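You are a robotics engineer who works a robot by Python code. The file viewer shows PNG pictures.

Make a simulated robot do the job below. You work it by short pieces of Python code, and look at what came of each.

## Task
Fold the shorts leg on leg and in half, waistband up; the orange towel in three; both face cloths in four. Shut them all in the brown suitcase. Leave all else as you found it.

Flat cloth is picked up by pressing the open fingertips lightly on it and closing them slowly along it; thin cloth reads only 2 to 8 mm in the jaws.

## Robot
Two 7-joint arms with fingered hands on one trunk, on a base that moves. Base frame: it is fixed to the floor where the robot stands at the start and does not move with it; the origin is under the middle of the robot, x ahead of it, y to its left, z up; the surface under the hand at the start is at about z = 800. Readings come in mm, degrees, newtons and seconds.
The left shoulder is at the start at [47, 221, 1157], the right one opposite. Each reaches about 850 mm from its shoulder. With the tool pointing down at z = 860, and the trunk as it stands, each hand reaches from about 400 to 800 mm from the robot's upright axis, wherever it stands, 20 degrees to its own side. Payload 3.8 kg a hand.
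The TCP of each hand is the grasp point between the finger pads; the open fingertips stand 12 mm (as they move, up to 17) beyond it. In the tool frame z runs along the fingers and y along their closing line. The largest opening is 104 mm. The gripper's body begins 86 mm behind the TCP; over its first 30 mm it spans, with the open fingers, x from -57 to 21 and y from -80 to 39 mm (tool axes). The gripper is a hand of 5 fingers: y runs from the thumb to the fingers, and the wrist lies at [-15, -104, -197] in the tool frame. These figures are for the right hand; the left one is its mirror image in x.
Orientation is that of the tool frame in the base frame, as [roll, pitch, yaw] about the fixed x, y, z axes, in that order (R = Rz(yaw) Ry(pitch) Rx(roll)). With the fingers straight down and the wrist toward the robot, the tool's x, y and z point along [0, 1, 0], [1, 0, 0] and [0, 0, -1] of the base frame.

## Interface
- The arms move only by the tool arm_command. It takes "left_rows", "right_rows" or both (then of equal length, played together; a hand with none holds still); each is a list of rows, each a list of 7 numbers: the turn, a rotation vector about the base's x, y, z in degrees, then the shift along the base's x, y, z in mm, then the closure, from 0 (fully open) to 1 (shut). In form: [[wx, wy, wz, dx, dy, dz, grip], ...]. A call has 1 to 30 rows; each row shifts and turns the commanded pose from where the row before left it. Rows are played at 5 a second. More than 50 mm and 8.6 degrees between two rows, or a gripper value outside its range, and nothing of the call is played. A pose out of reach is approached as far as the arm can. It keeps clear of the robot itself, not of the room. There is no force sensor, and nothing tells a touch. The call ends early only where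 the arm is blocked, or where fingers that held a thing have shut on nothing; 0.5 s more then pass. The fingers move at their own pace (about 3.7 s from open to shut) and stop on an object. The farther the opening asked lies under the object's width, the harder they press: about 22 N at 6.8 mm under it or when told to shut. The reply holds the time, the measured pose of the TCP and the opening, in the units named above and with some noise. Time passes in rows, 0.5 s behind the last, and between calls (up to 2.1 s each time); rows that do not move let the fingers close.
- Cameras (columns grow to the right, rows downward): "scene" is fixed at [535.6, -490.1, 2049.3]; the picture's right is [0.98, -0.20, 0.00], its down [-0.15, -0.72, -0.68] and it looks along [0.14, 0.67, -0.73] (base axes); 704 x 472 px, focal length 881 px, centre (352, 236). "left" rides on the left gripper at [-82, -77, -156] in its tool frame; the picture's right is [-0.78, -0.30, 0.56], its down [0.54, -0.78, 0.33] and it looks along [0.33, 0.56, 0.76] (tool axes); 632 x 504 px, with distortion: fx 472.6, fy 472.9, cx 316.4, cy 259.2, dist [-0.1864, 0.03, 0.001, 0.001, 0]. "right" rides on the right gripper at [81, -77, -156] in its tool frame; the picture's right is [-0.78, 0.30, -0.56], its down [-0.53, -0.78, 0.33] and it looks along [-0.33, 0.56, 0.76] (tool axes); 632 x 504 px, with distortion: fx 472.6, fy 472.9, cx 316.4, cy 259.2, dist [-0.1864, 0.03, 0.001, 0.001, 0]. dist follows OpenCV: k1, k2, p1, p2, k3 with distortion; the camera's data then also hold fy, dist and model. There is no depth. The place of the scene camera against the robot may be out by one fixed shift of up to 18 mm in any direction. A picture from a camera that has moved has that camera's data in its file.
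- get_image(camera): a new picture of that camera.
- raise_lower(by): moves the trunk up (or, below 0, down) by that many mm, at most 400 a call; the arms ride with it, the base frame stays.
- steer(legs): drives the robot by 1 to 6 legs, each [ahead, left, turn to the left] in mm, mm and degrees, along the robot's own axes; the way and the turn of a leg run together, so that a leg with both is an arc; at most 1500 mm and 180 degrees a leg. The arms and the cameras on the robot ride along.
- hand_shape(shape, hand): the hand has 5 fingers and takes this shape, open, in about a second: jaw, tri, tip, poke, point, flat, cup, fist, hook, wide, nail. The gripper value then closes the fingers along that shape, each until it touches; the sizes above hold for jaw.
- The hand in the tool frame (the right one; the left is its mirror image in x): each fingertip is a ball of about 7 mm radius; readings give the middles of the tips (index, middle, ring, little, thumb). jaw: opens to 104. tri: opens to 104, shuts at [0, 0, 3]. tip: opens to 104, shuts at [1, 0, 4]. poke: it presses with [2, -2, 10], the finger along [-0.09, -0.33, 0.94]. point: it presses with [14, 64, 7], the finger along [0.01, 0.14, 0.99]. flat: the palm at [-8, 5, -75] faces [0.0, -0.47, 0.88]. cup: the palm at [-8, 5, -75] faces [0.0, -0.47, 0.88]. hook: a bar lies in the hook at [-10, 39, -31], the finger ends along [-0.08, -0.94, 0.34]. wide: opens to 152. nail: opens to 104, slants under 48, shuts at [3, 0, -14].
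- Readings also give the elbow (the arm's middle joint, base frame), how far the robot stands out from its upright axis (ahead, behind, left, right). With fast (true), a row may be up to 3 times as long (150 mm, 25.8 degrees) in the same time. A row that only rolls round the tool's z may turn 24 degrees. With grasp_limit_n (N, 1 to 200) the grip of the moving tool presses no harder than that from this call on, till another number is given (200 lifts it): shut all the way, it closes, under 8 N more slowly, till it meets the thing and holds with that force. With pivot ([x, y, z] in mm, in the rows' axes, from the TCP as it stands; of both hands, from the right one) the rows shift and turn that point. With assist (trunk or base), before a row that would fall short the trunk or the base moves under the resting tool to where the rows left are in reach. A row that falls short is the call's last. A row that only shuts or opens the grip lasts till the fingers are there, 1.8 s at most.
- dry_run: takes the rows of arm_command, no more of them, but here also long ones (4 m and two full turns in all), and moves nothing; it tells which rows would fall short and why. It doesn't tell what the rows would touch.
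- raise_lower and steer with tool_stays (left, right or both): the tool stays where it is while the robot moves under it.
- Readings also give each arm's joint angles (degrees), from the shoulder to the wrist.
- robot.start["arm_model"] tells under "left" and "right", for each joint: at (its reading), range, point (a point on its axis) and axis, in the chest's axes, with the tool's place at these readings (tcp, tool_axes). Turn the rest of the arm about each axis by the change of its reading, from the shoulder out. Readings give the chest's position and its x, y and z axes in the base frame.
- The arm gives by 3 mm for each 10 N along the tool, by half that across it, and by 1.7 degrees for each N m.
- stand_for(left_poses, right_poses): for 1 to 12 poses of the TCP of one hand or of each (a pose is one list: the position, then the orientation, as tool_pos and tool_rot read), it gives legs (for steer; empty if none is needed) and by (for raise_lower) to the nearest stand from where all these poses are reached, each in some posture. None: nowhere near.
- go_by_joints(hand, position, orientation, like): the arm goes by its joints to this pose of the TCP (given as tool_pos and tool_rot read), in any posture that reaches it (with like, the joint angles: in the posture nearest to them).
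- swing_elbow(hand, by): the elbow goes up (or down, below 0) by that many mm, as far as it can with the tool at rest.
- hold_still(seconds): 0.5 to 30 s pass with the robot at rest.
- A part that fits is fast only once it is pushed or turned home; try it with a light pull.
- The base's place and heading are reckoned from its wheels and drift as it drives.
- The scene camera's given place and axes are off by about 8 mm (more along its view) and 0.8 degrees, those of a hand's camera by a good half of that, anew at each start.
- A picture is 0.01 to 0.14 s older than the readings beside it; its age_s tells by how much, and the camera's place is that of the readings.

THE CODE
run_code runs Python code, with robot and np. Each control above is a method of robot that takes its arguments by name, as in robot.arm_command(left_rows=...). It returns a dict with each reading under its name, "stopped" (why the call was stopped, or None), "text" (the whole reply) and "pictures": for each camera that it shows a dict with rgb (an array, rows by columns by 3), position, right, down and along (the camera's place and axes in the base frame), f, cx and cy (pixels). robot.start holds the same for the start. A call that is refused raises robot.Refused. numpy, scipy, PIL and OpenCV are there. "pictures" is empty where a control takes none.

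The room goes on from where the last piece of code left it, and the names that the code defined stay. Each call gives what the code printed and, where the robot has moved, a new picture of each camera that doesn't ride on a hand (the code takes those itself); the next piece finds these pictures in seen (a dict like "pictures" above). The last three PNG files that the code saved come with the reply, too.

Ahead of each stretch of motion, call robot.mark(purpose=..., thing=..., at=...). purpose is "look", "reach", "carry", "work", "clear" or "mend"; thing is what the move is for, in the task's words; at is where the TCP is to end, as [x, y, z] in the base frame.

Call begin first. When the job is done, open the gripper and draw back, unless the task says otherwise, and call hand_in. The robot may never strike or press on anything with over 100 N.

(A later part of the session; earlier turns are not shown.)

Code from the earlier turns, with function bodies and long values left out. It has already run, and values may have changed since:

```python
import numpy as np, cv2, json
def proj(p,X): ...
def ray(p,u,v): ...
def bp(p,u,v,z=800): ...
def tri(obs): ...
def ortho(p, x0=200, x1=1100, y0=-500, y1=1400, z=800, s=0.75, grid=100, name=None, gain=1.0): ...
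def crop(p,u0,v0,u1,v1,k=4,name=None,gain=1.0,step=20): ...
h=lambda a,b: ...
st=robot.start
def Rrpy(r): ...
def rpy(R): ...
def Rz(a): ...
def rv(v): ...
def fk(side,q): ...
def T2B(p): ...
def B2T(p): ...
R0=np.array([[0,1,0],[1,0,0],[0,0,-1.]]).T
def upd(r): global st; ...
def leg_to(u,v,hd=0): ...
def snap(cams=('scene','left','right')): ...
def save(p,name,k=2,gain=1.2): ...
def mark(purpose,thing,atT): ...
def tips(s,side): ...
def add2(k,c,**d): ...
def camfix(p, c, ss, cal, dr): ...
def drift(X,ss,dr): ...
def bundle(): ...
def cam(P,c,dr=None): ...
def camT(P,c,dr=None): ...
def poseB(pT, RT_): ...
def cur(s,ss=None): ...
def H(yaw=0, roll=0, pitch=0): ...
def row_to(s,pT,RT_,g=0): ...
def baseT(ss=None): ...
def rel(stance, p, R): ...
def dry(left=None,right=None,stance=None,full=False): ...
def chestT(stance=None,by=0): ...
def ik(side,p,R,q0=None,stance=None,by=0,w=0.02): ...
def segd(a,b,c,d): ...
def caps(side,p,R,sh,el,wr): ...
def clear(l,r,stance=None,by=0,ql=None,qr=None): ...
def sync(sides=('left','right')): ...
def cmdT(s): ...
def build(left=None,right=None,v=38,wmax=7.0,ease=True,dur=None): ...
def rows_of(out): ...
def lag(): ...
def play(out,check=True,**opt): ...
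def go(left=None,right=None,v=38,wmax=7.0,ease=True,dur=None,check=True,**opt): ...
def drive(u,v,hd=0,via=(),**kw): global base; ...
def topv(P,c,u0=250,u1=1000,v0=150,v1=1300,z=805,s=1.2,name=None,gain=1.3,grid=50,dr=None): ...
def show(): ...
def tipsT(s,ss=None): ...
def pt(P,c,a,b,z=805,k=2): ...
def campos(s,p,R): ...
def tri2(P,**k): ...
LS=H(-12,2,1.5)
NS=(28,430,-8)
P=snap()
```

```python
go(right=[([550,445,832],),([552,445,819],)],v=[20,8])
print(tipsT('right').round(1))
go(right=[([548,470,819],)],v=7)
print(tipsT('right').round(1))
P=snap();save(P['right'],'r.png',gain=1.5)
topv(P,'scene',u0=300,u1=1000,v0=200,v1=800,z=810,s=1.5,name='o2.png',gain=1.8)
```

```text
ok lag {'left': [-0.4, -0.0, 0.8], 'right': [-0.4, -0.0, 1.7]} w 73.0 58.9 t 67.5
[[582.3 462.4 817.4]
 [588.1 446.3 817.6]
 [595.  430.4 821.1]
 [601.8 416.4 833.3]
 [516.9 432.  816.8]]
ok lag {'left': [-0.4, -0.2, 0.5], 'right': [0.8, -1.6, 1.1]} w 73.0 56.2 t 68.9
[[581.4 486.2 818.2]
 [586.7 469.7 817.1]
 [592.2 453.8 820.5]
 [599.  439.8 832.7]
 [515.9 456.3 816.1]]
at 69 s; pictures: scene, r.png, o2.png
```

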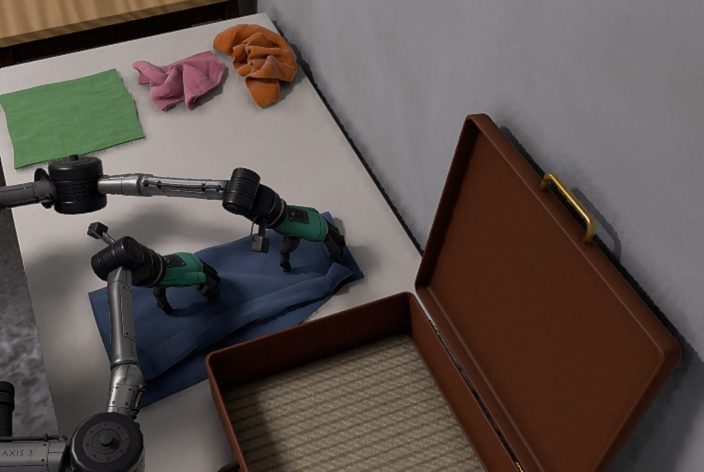

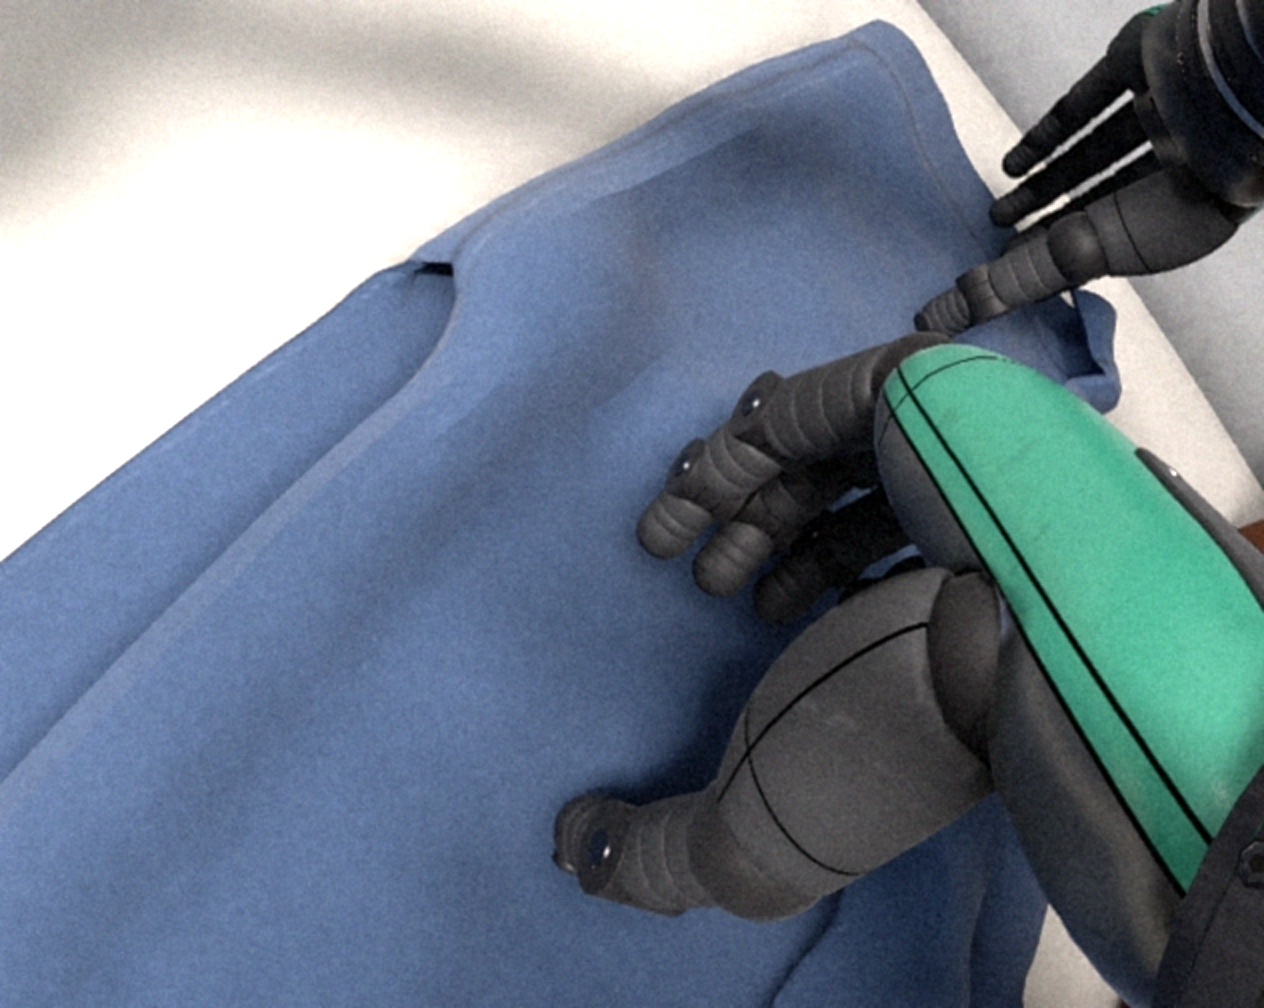

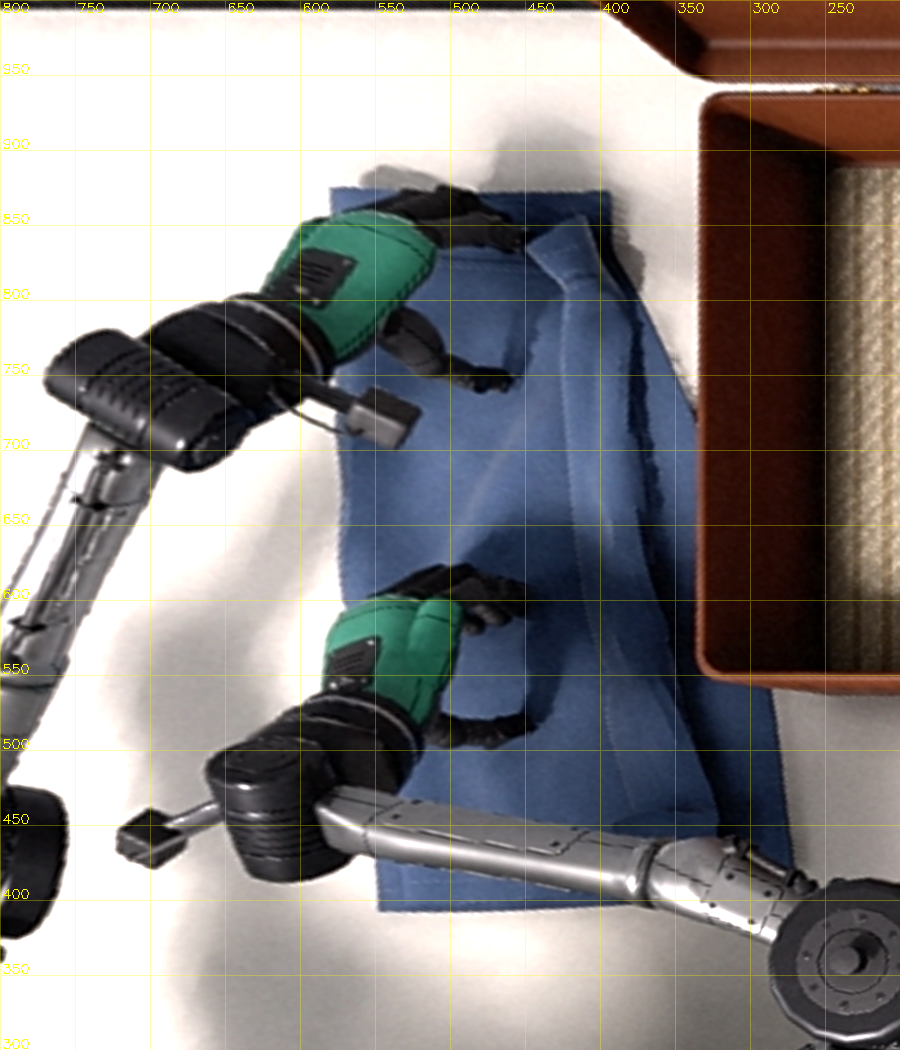

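```python
mark('mend','shorts',[785,385,822])
go(left=[([785,398,822],)],v=10)
print(tipsT('left').round(1))
P=snap();save(P['left'],'l.png',gain=1.5);save(P['right'],'r.png',gain=1.5)
crop(P['scene'],80,190,390,430,k=4,gain=1.9,name='c1.png')
```

```text
ok lag {'left': [0.1, 0.2, 0.1], 'right': [0.9, -1.2, 1.3]} w 73.0 57.0 t 71.0
[[826.  383.4 818.5]
 [830.6 399.6 819.6]
 [832.5 417.1 823.5]
 [837.5 430.2 838.7]
 [742.2 407.  818. ]]
at 71 s; pictures: scene, l.png, r.png, c1.png
```

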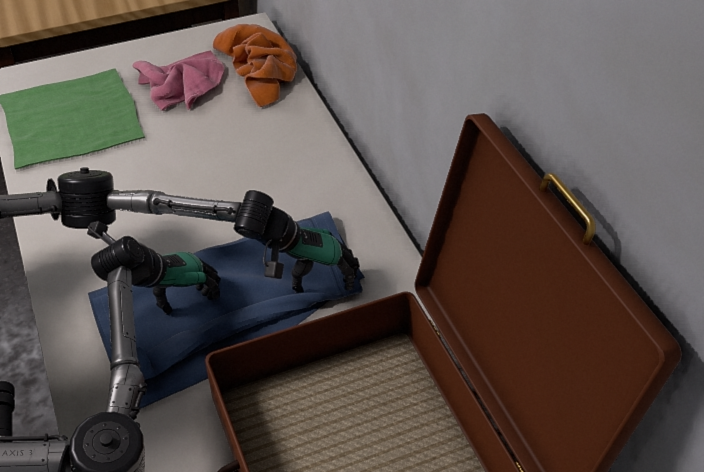

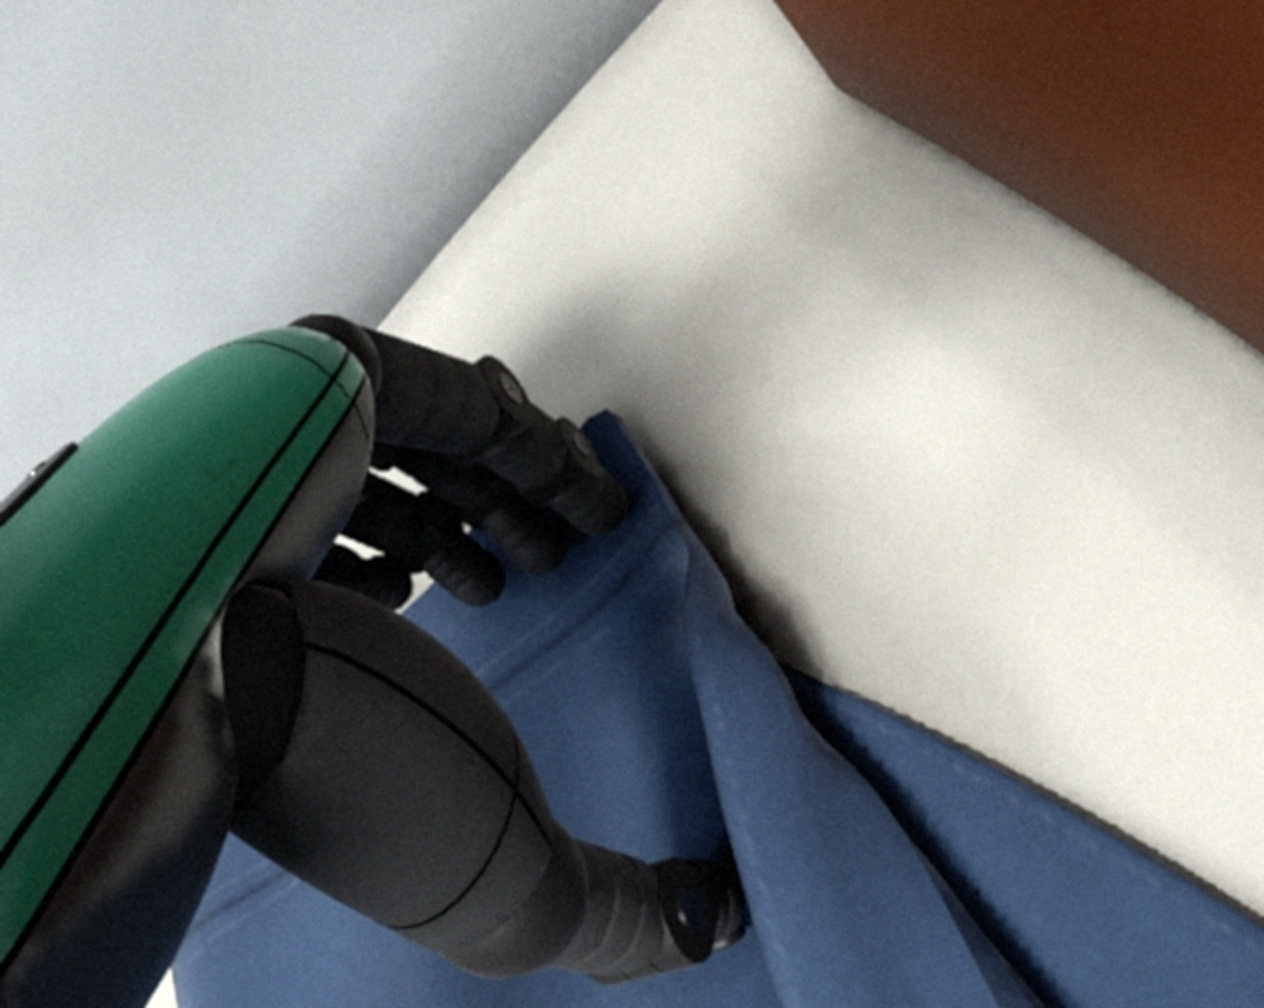

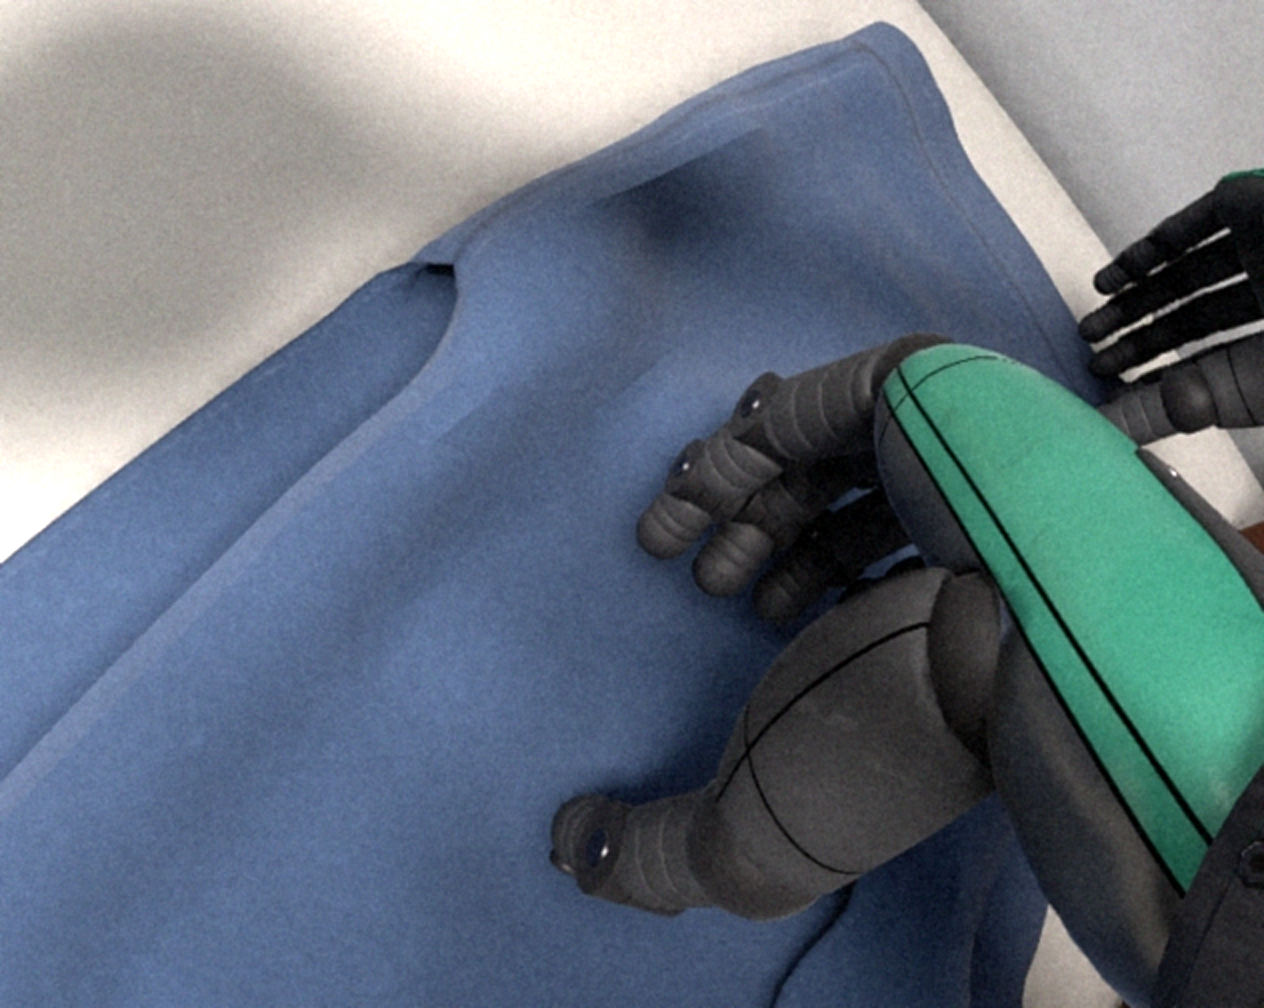

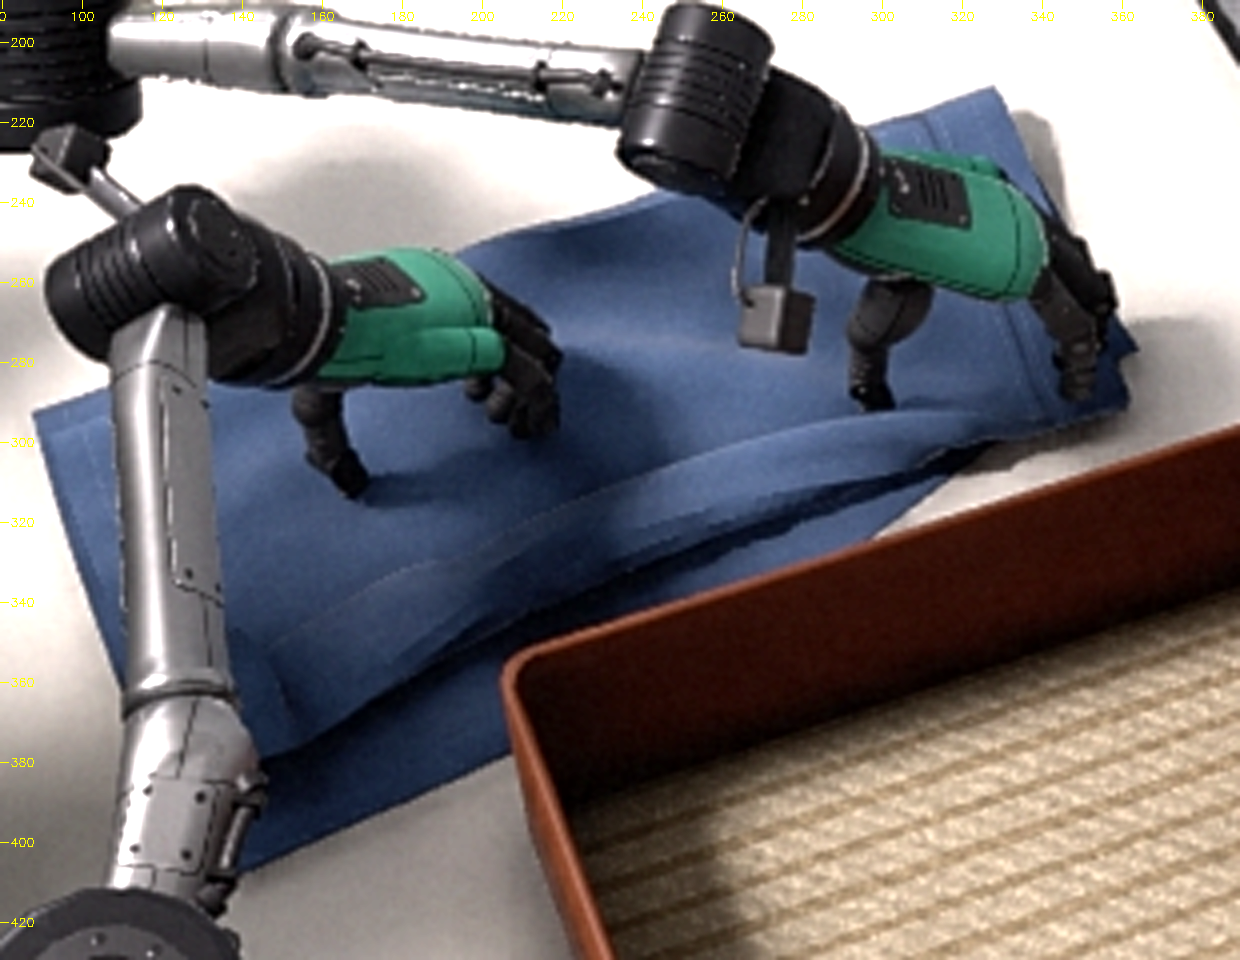

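```python
for u in(740,720,700,680): print(u,dry(left=[([775,365,823],LS),([u,335,823],LS)]))
go(left=[([772,362,823],),([735,333,823],)],v=10)
print(tipsT('left').round(1))
P=snap();save(P['left'],'l.png',gain=1.5)
crop(P['scene'],80,190,390,430,k=4,gain=1.9,name='c1.png')
```

```text
740 every row is in reach
720 every row is in reach
700 every row is in reach
680 every row is in reach
ok lag {'left': [0.3, -0.3, 0.3], 'right': [0.4, -0.9, 1.1]} w 73.0 49.8 t 73.5
[[777.2 318.1 819.4]
 [780.8 334.1 820.9]
 [782.7 351.6 824.9]
 [787.7 364.7 840.1]
 [692.5 341.5 819.1]]
at 74 s; pictures: scene, l.png, c1.png
```

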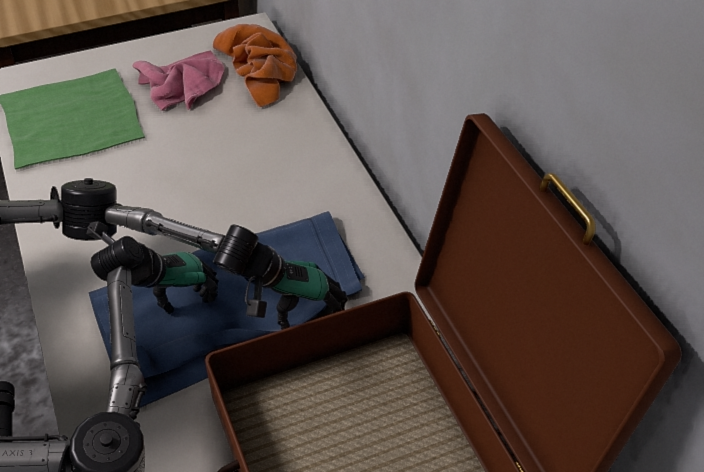

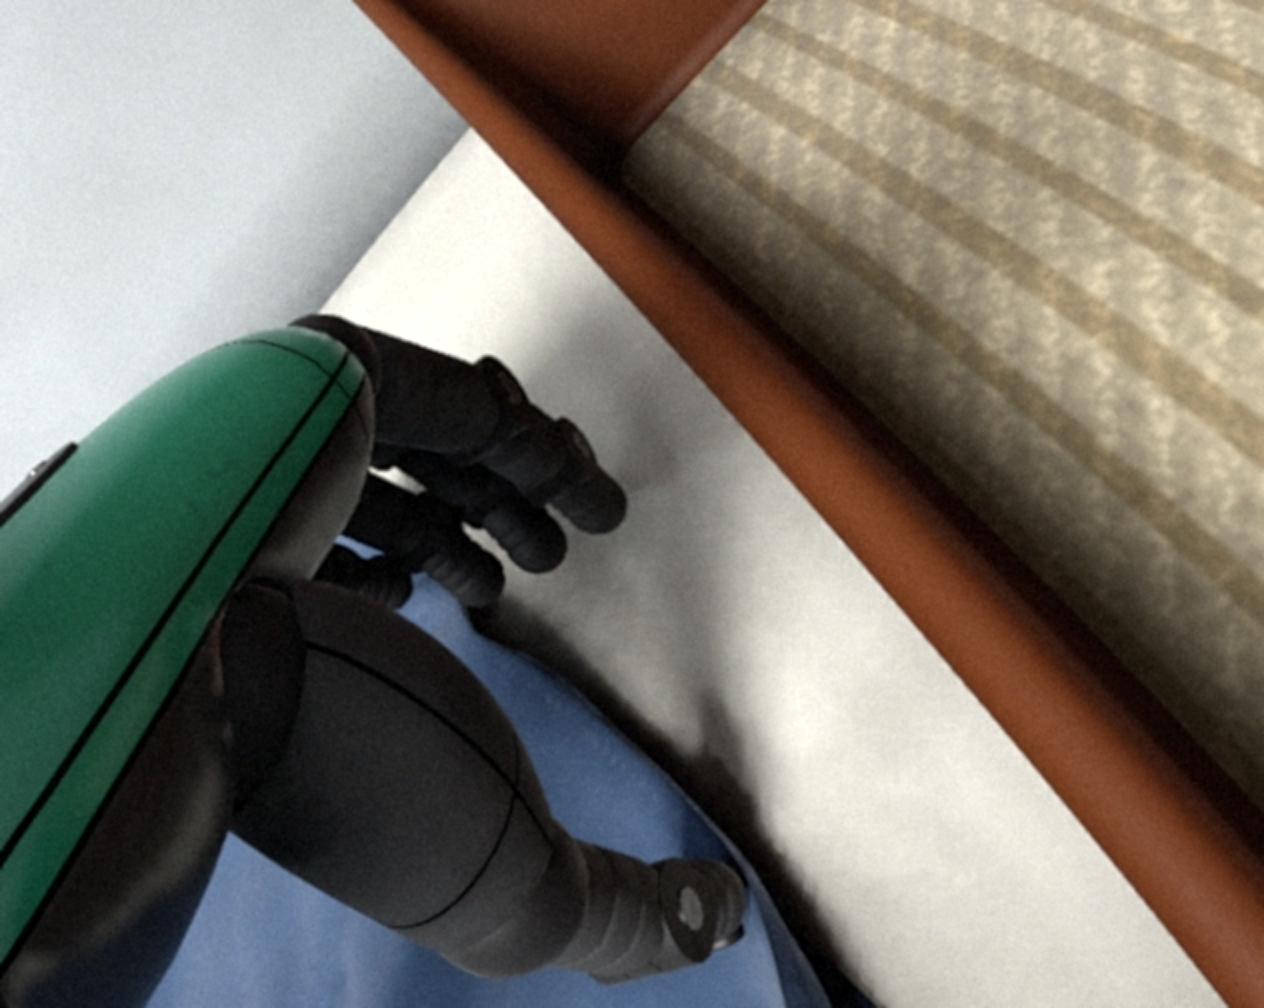

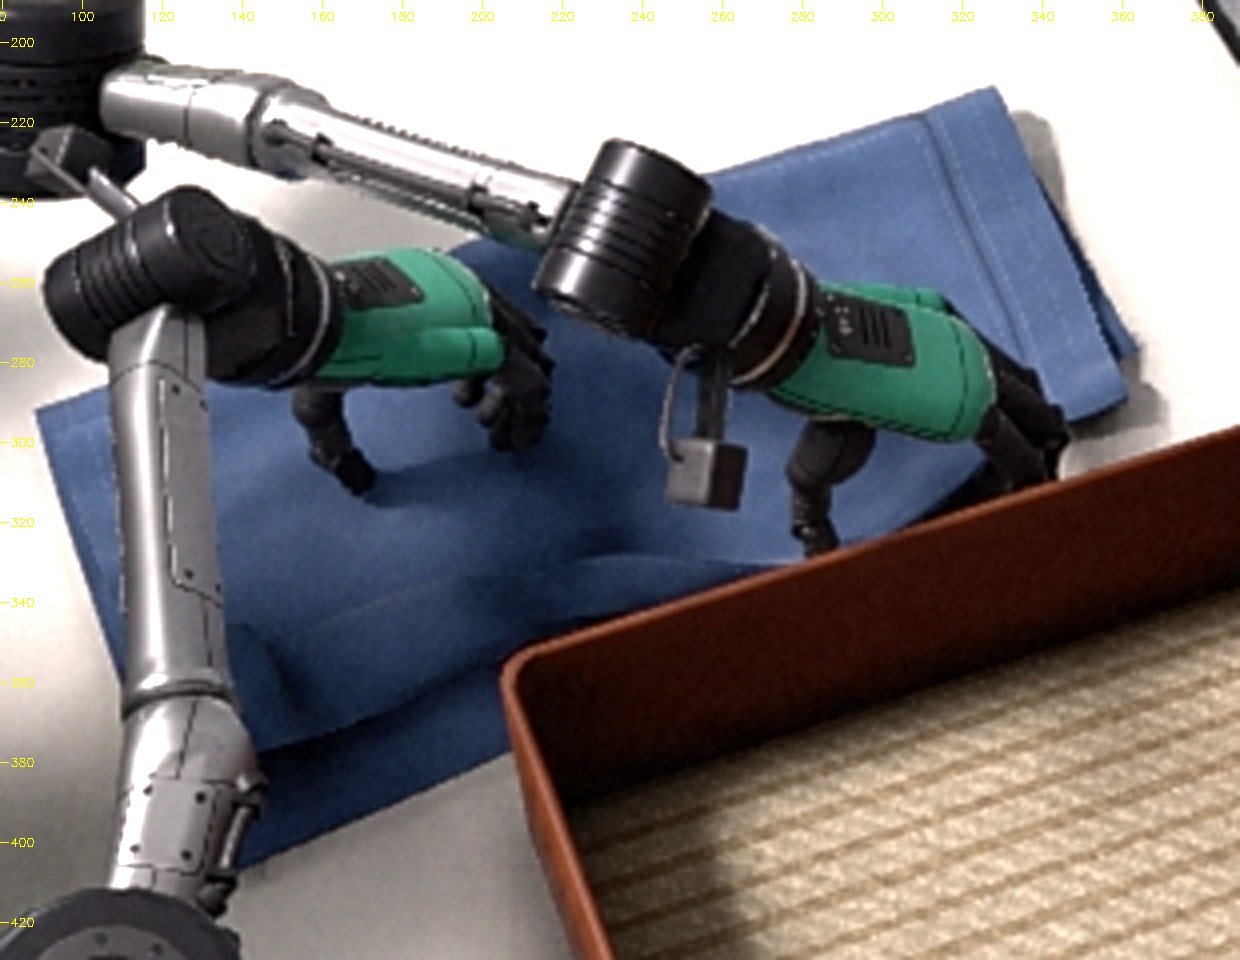

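```python
for yaw in(-12,-30):
  for u in(660,620,580,540,500): print(yaw,u,dry(left=[([u,325,823],H(yaw,2,1.5))])[:200])
topv(P,'scene',u0=300,u1=1000,v0=200,v1=800,z=815,s=1.5,name='o2.png',gain=2.0)
save(P['right'],'r.png',gain=1.5)
```

```text
-12 660 every row is in reach
-12 620 left hand would fall short: row 1 (row 1: the arm would meet the other arm; short by 10.0 mm and 0.0 degrees; the last pose is in reach with the trunk moved by -50.0 mm; with assist the robot looks fo
-12 580 left hand would fall short: row 1 (row 1: the arm would meet the other arm; short by 47.0 mm and 0.0 degrees; the last pose is in reach with the trunk moved by -50.0 mm; with assist the robot looks fo
-12 540 left hand would fall short: row 1 (row 1: the arm would meet the other arm; short by 86.0 mm and 0.0 degrees; the last pose is in reach with the trunk moved by 50.0 mm; with assist the robot looks for
-12 500 left hand would fall short: row 1 (row 1: the arm would meet the other arm; short by 129.0 mm and 0.0 degrees; the last pose is in reach with the trunk moved by 50.0 mm; with assist the robot looks fo
-30 660 every row is in reach
-30 620 left hand would fall short: row 1 (row 1: the arm would meet the other arm; short by 10.0 mm and 2.0 degrees; the last pose is in reach with the trunk moved by -50.0 mm; with assist the robot looks fo
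-30 580 left hand would fall short: row 1 (row 1: the arm would meet the other arm; short by 49.0 mm and 6.0 degrees; the last pose is in reach with the trunk moved by -50.0 mm; with assist the robot looks fo
-30 540 left hand would fall short: row 1 (row 1: the arm would meet the other arm; short by 85.0 mm and 8.0 degrees; the last pose is in reach with the trunk moved by 100.0 mm; with assist the robot looks fo
-30 500 left hand would fall short: row 1 (row 1: the arm would meet the other arm; short by 129.0 mm and 10.0 degrees; the last pose is in reach with the trunk moved by 50.0 mm; with assist the robot looks f
at 74 s; pictures: scene, o2.png, r.png
```

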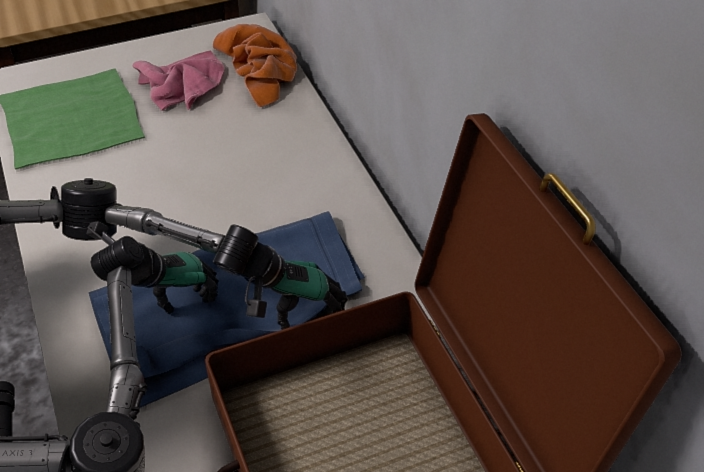

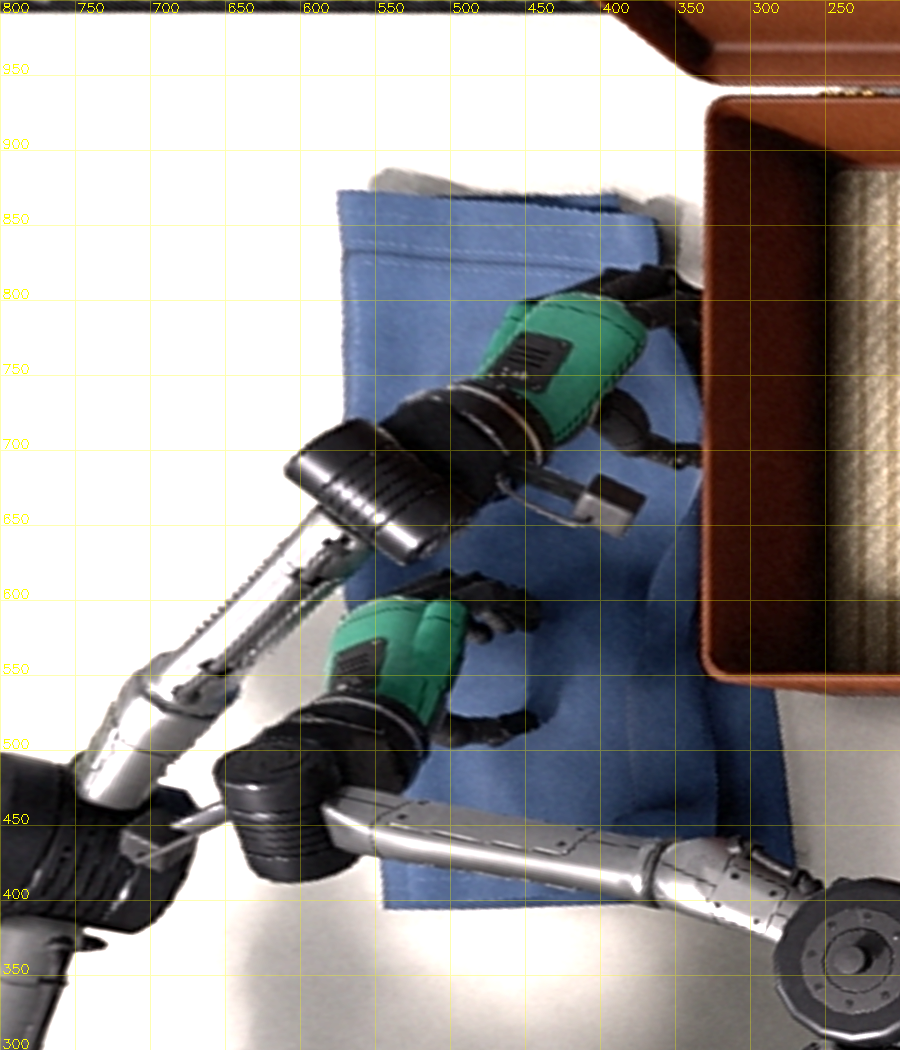

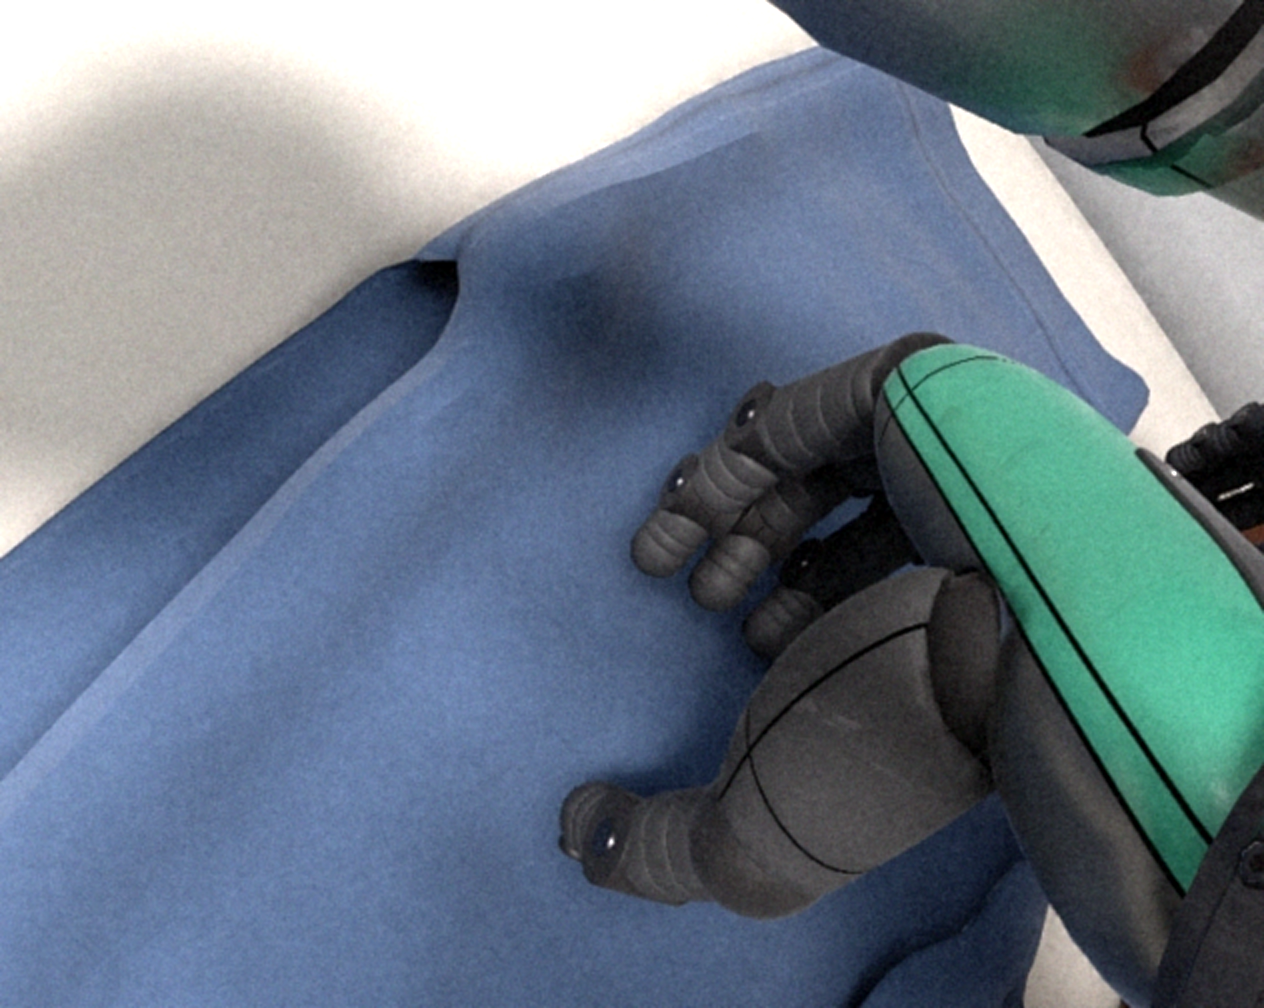

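```python
go(left=[([662,318,823],)],v=11)
P=snap(('left',));save(P['left'],'l0.png',gain=1.5)
RP=H(20,-10,8)
def tipoff(s,R,i): return R@np.array(st[s+'_fingertips'][i])
print('thumb off',R0.T@np.zeros(3),(RP@[0,-43.5,3]).round(1))
ok=go(left=[([680,335,870],),([700,440,900],H(-20,0,1.5)),([680,520,870],H(-28,0,1.5),0.3),([665,520,850],H(-28,0,1.5),0.3)],
   right=[([530,455,860],None,0.4),([490,380,880],H(20,-4,4),0.3),([600,355,875],RP,0.3),([665,352,860],RP,0.3)],v=30)
P=snap();save(P['right'],'r.png',gain=1.5)
topv(P,'right',u0=350,u1=900,v0=200,v1=650,z=815,s=1.8,name='o1.png',gain=1.6)
```

```text
ok lag {'left': [0.0, 0.1, 0.7], 'right': [0.1, -0.7, 1.0]} w 73.0 48.6 t 76.0
thumb off [0. 0. 0.] [-39.6 -16.1  -8.9]
ok lag {'left': [-0.2, -0.0, 0.2], 'right': [-0.4, -0.2, 0.0]} w 73.0 71.8 t 79.2
at 79 s; pictures: scene, l0.png, r.png, o1.png
```

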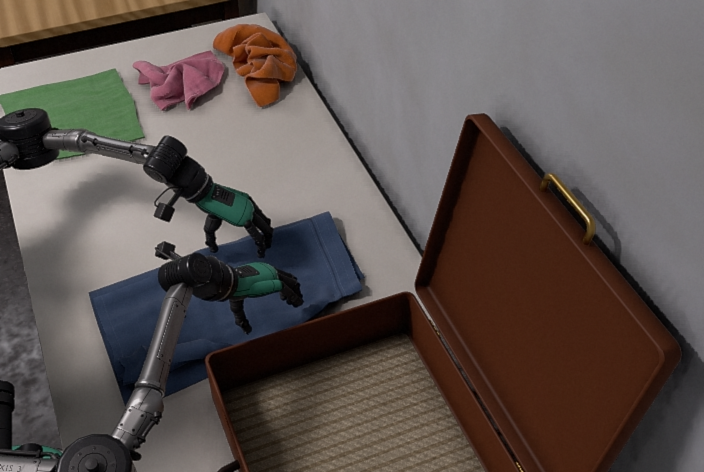

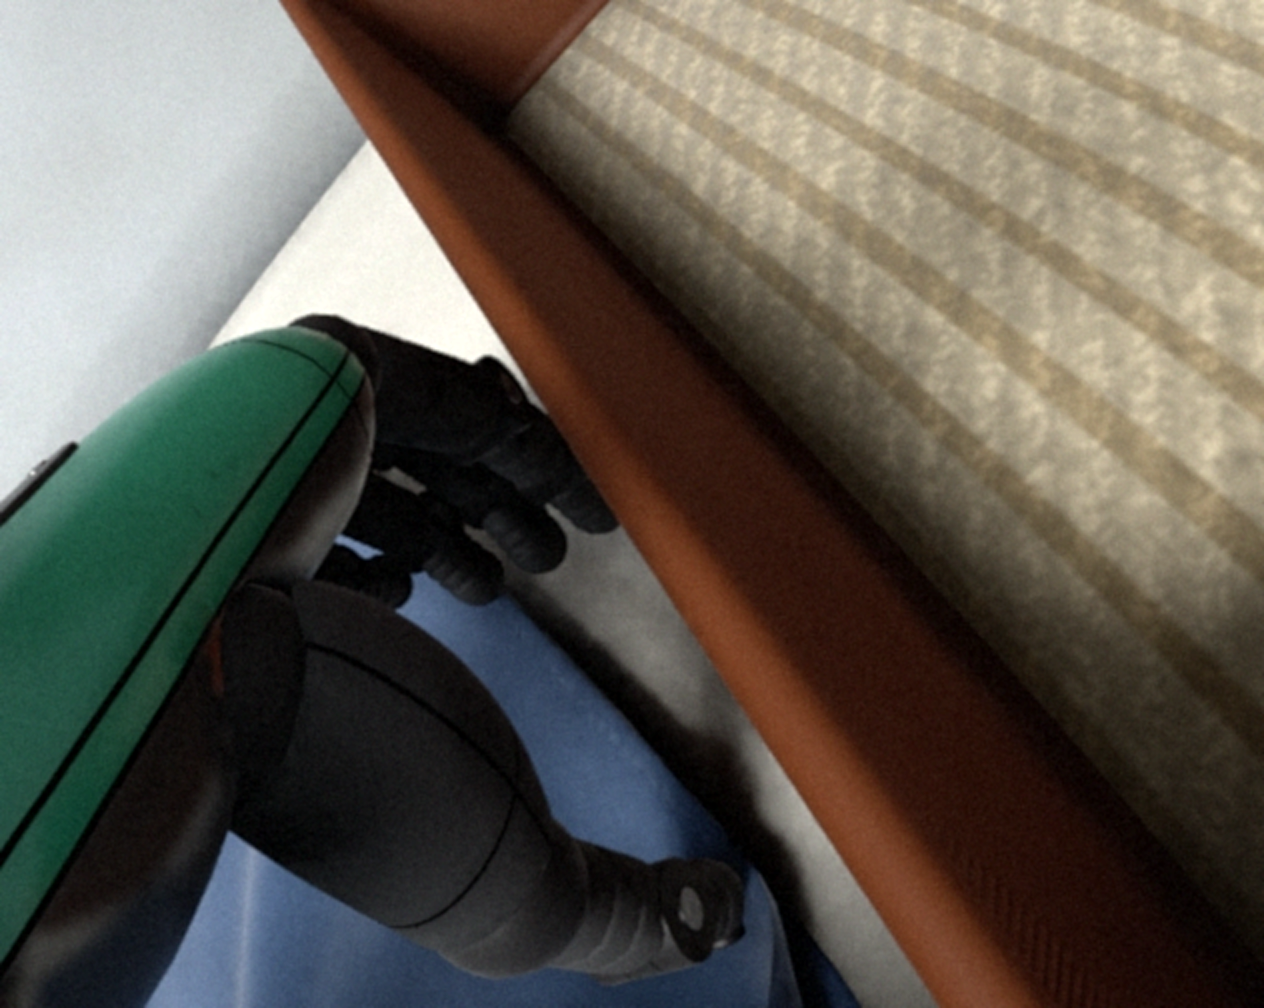

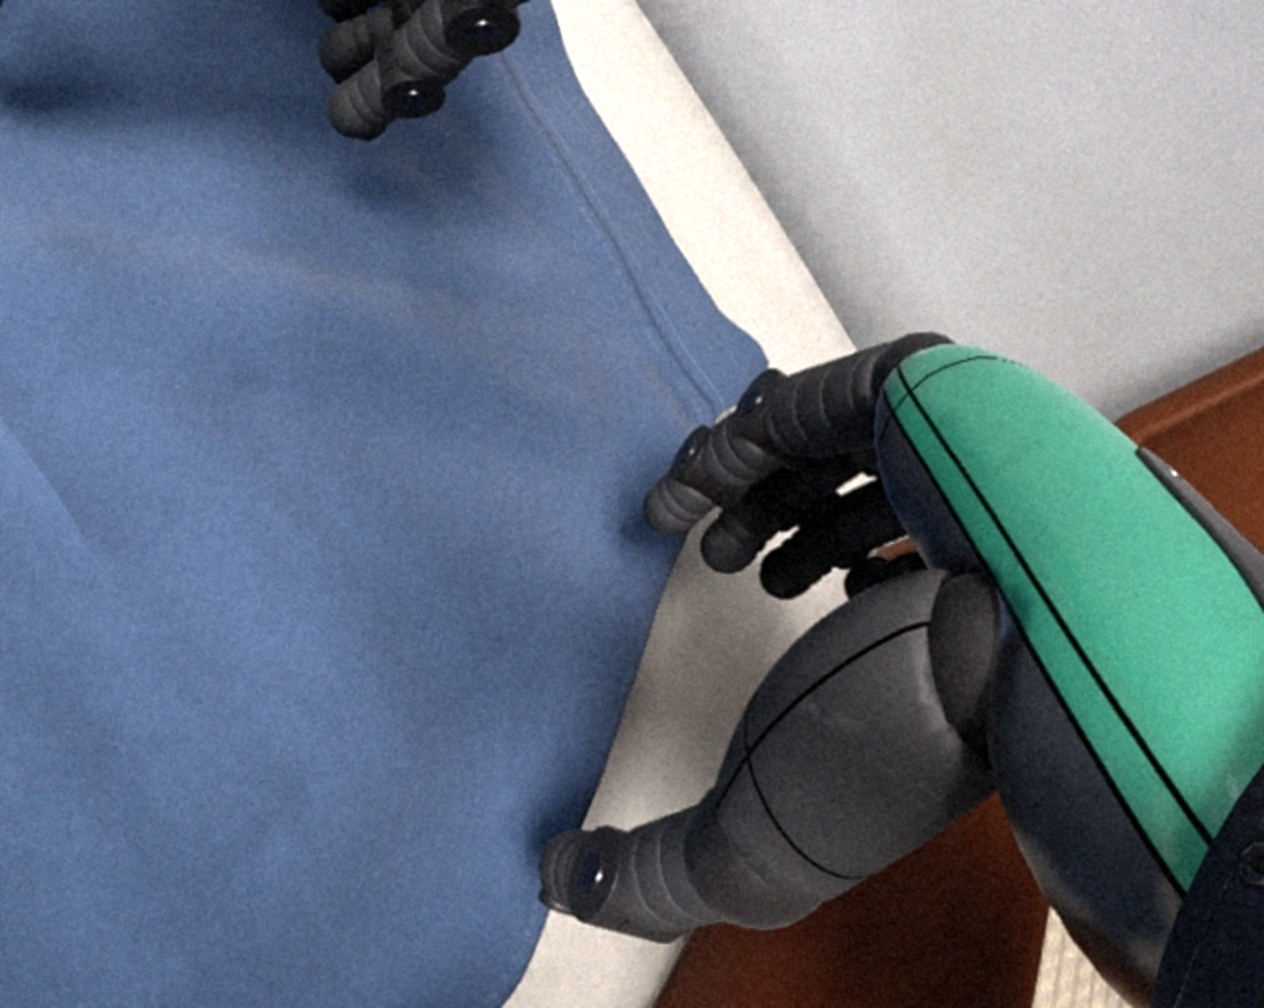

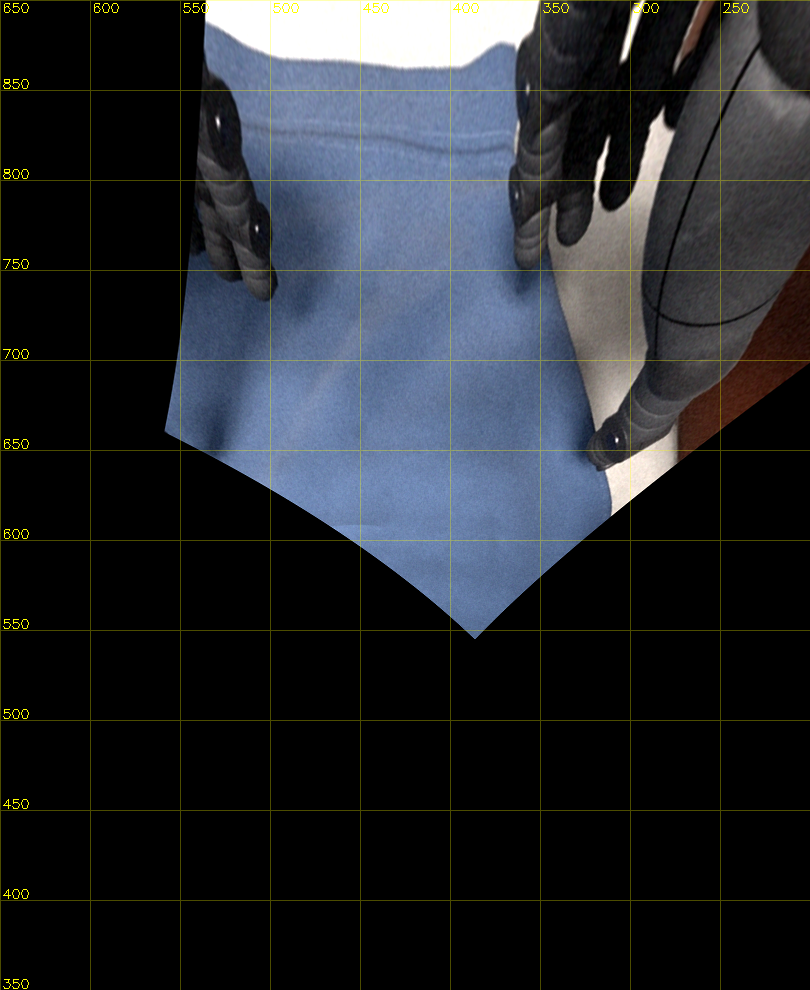

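```python
crop(P['scene'],80,190,390,430,k=4,gain=2.2,name='c0.png')
mark('mend','shorts',[480,320,829])
go(left=[([660,515,828],),([660,515,816],)],right=[([660,354,840],),([655,354,829],)],v=[20,8])
go(right=[([600,348,829],),([560,343,829],)],v=11)
print(tipsT('right').round(1))
P=snap();save(P['right'],'r.png',gain=1.5)
crop(P['scene'],80,190,390,430,k=4,gain=2.2,name='c1.png')
```

```text
ok lag {'left': [0.2, -0.2, 1.0], 'right': [-0.4, -0.1, 0.2]} w 73.0 71.8 t 80.4
ok lag {'left': [-0.1, -0.6, 1.4], 'right': [-0.1, 0.3, -0.2]} w 59.3 72.2 t 83.0
[[598.6 363.9 830.1]
 [603.7 348.1 832.7]
 [610.6 333.1 838.3]
 [613.6 320.4 854.7]
 [520.1 327.4 820.9]]
at 83 s; pictures: scene, c0.png, r.png, c1.png
```

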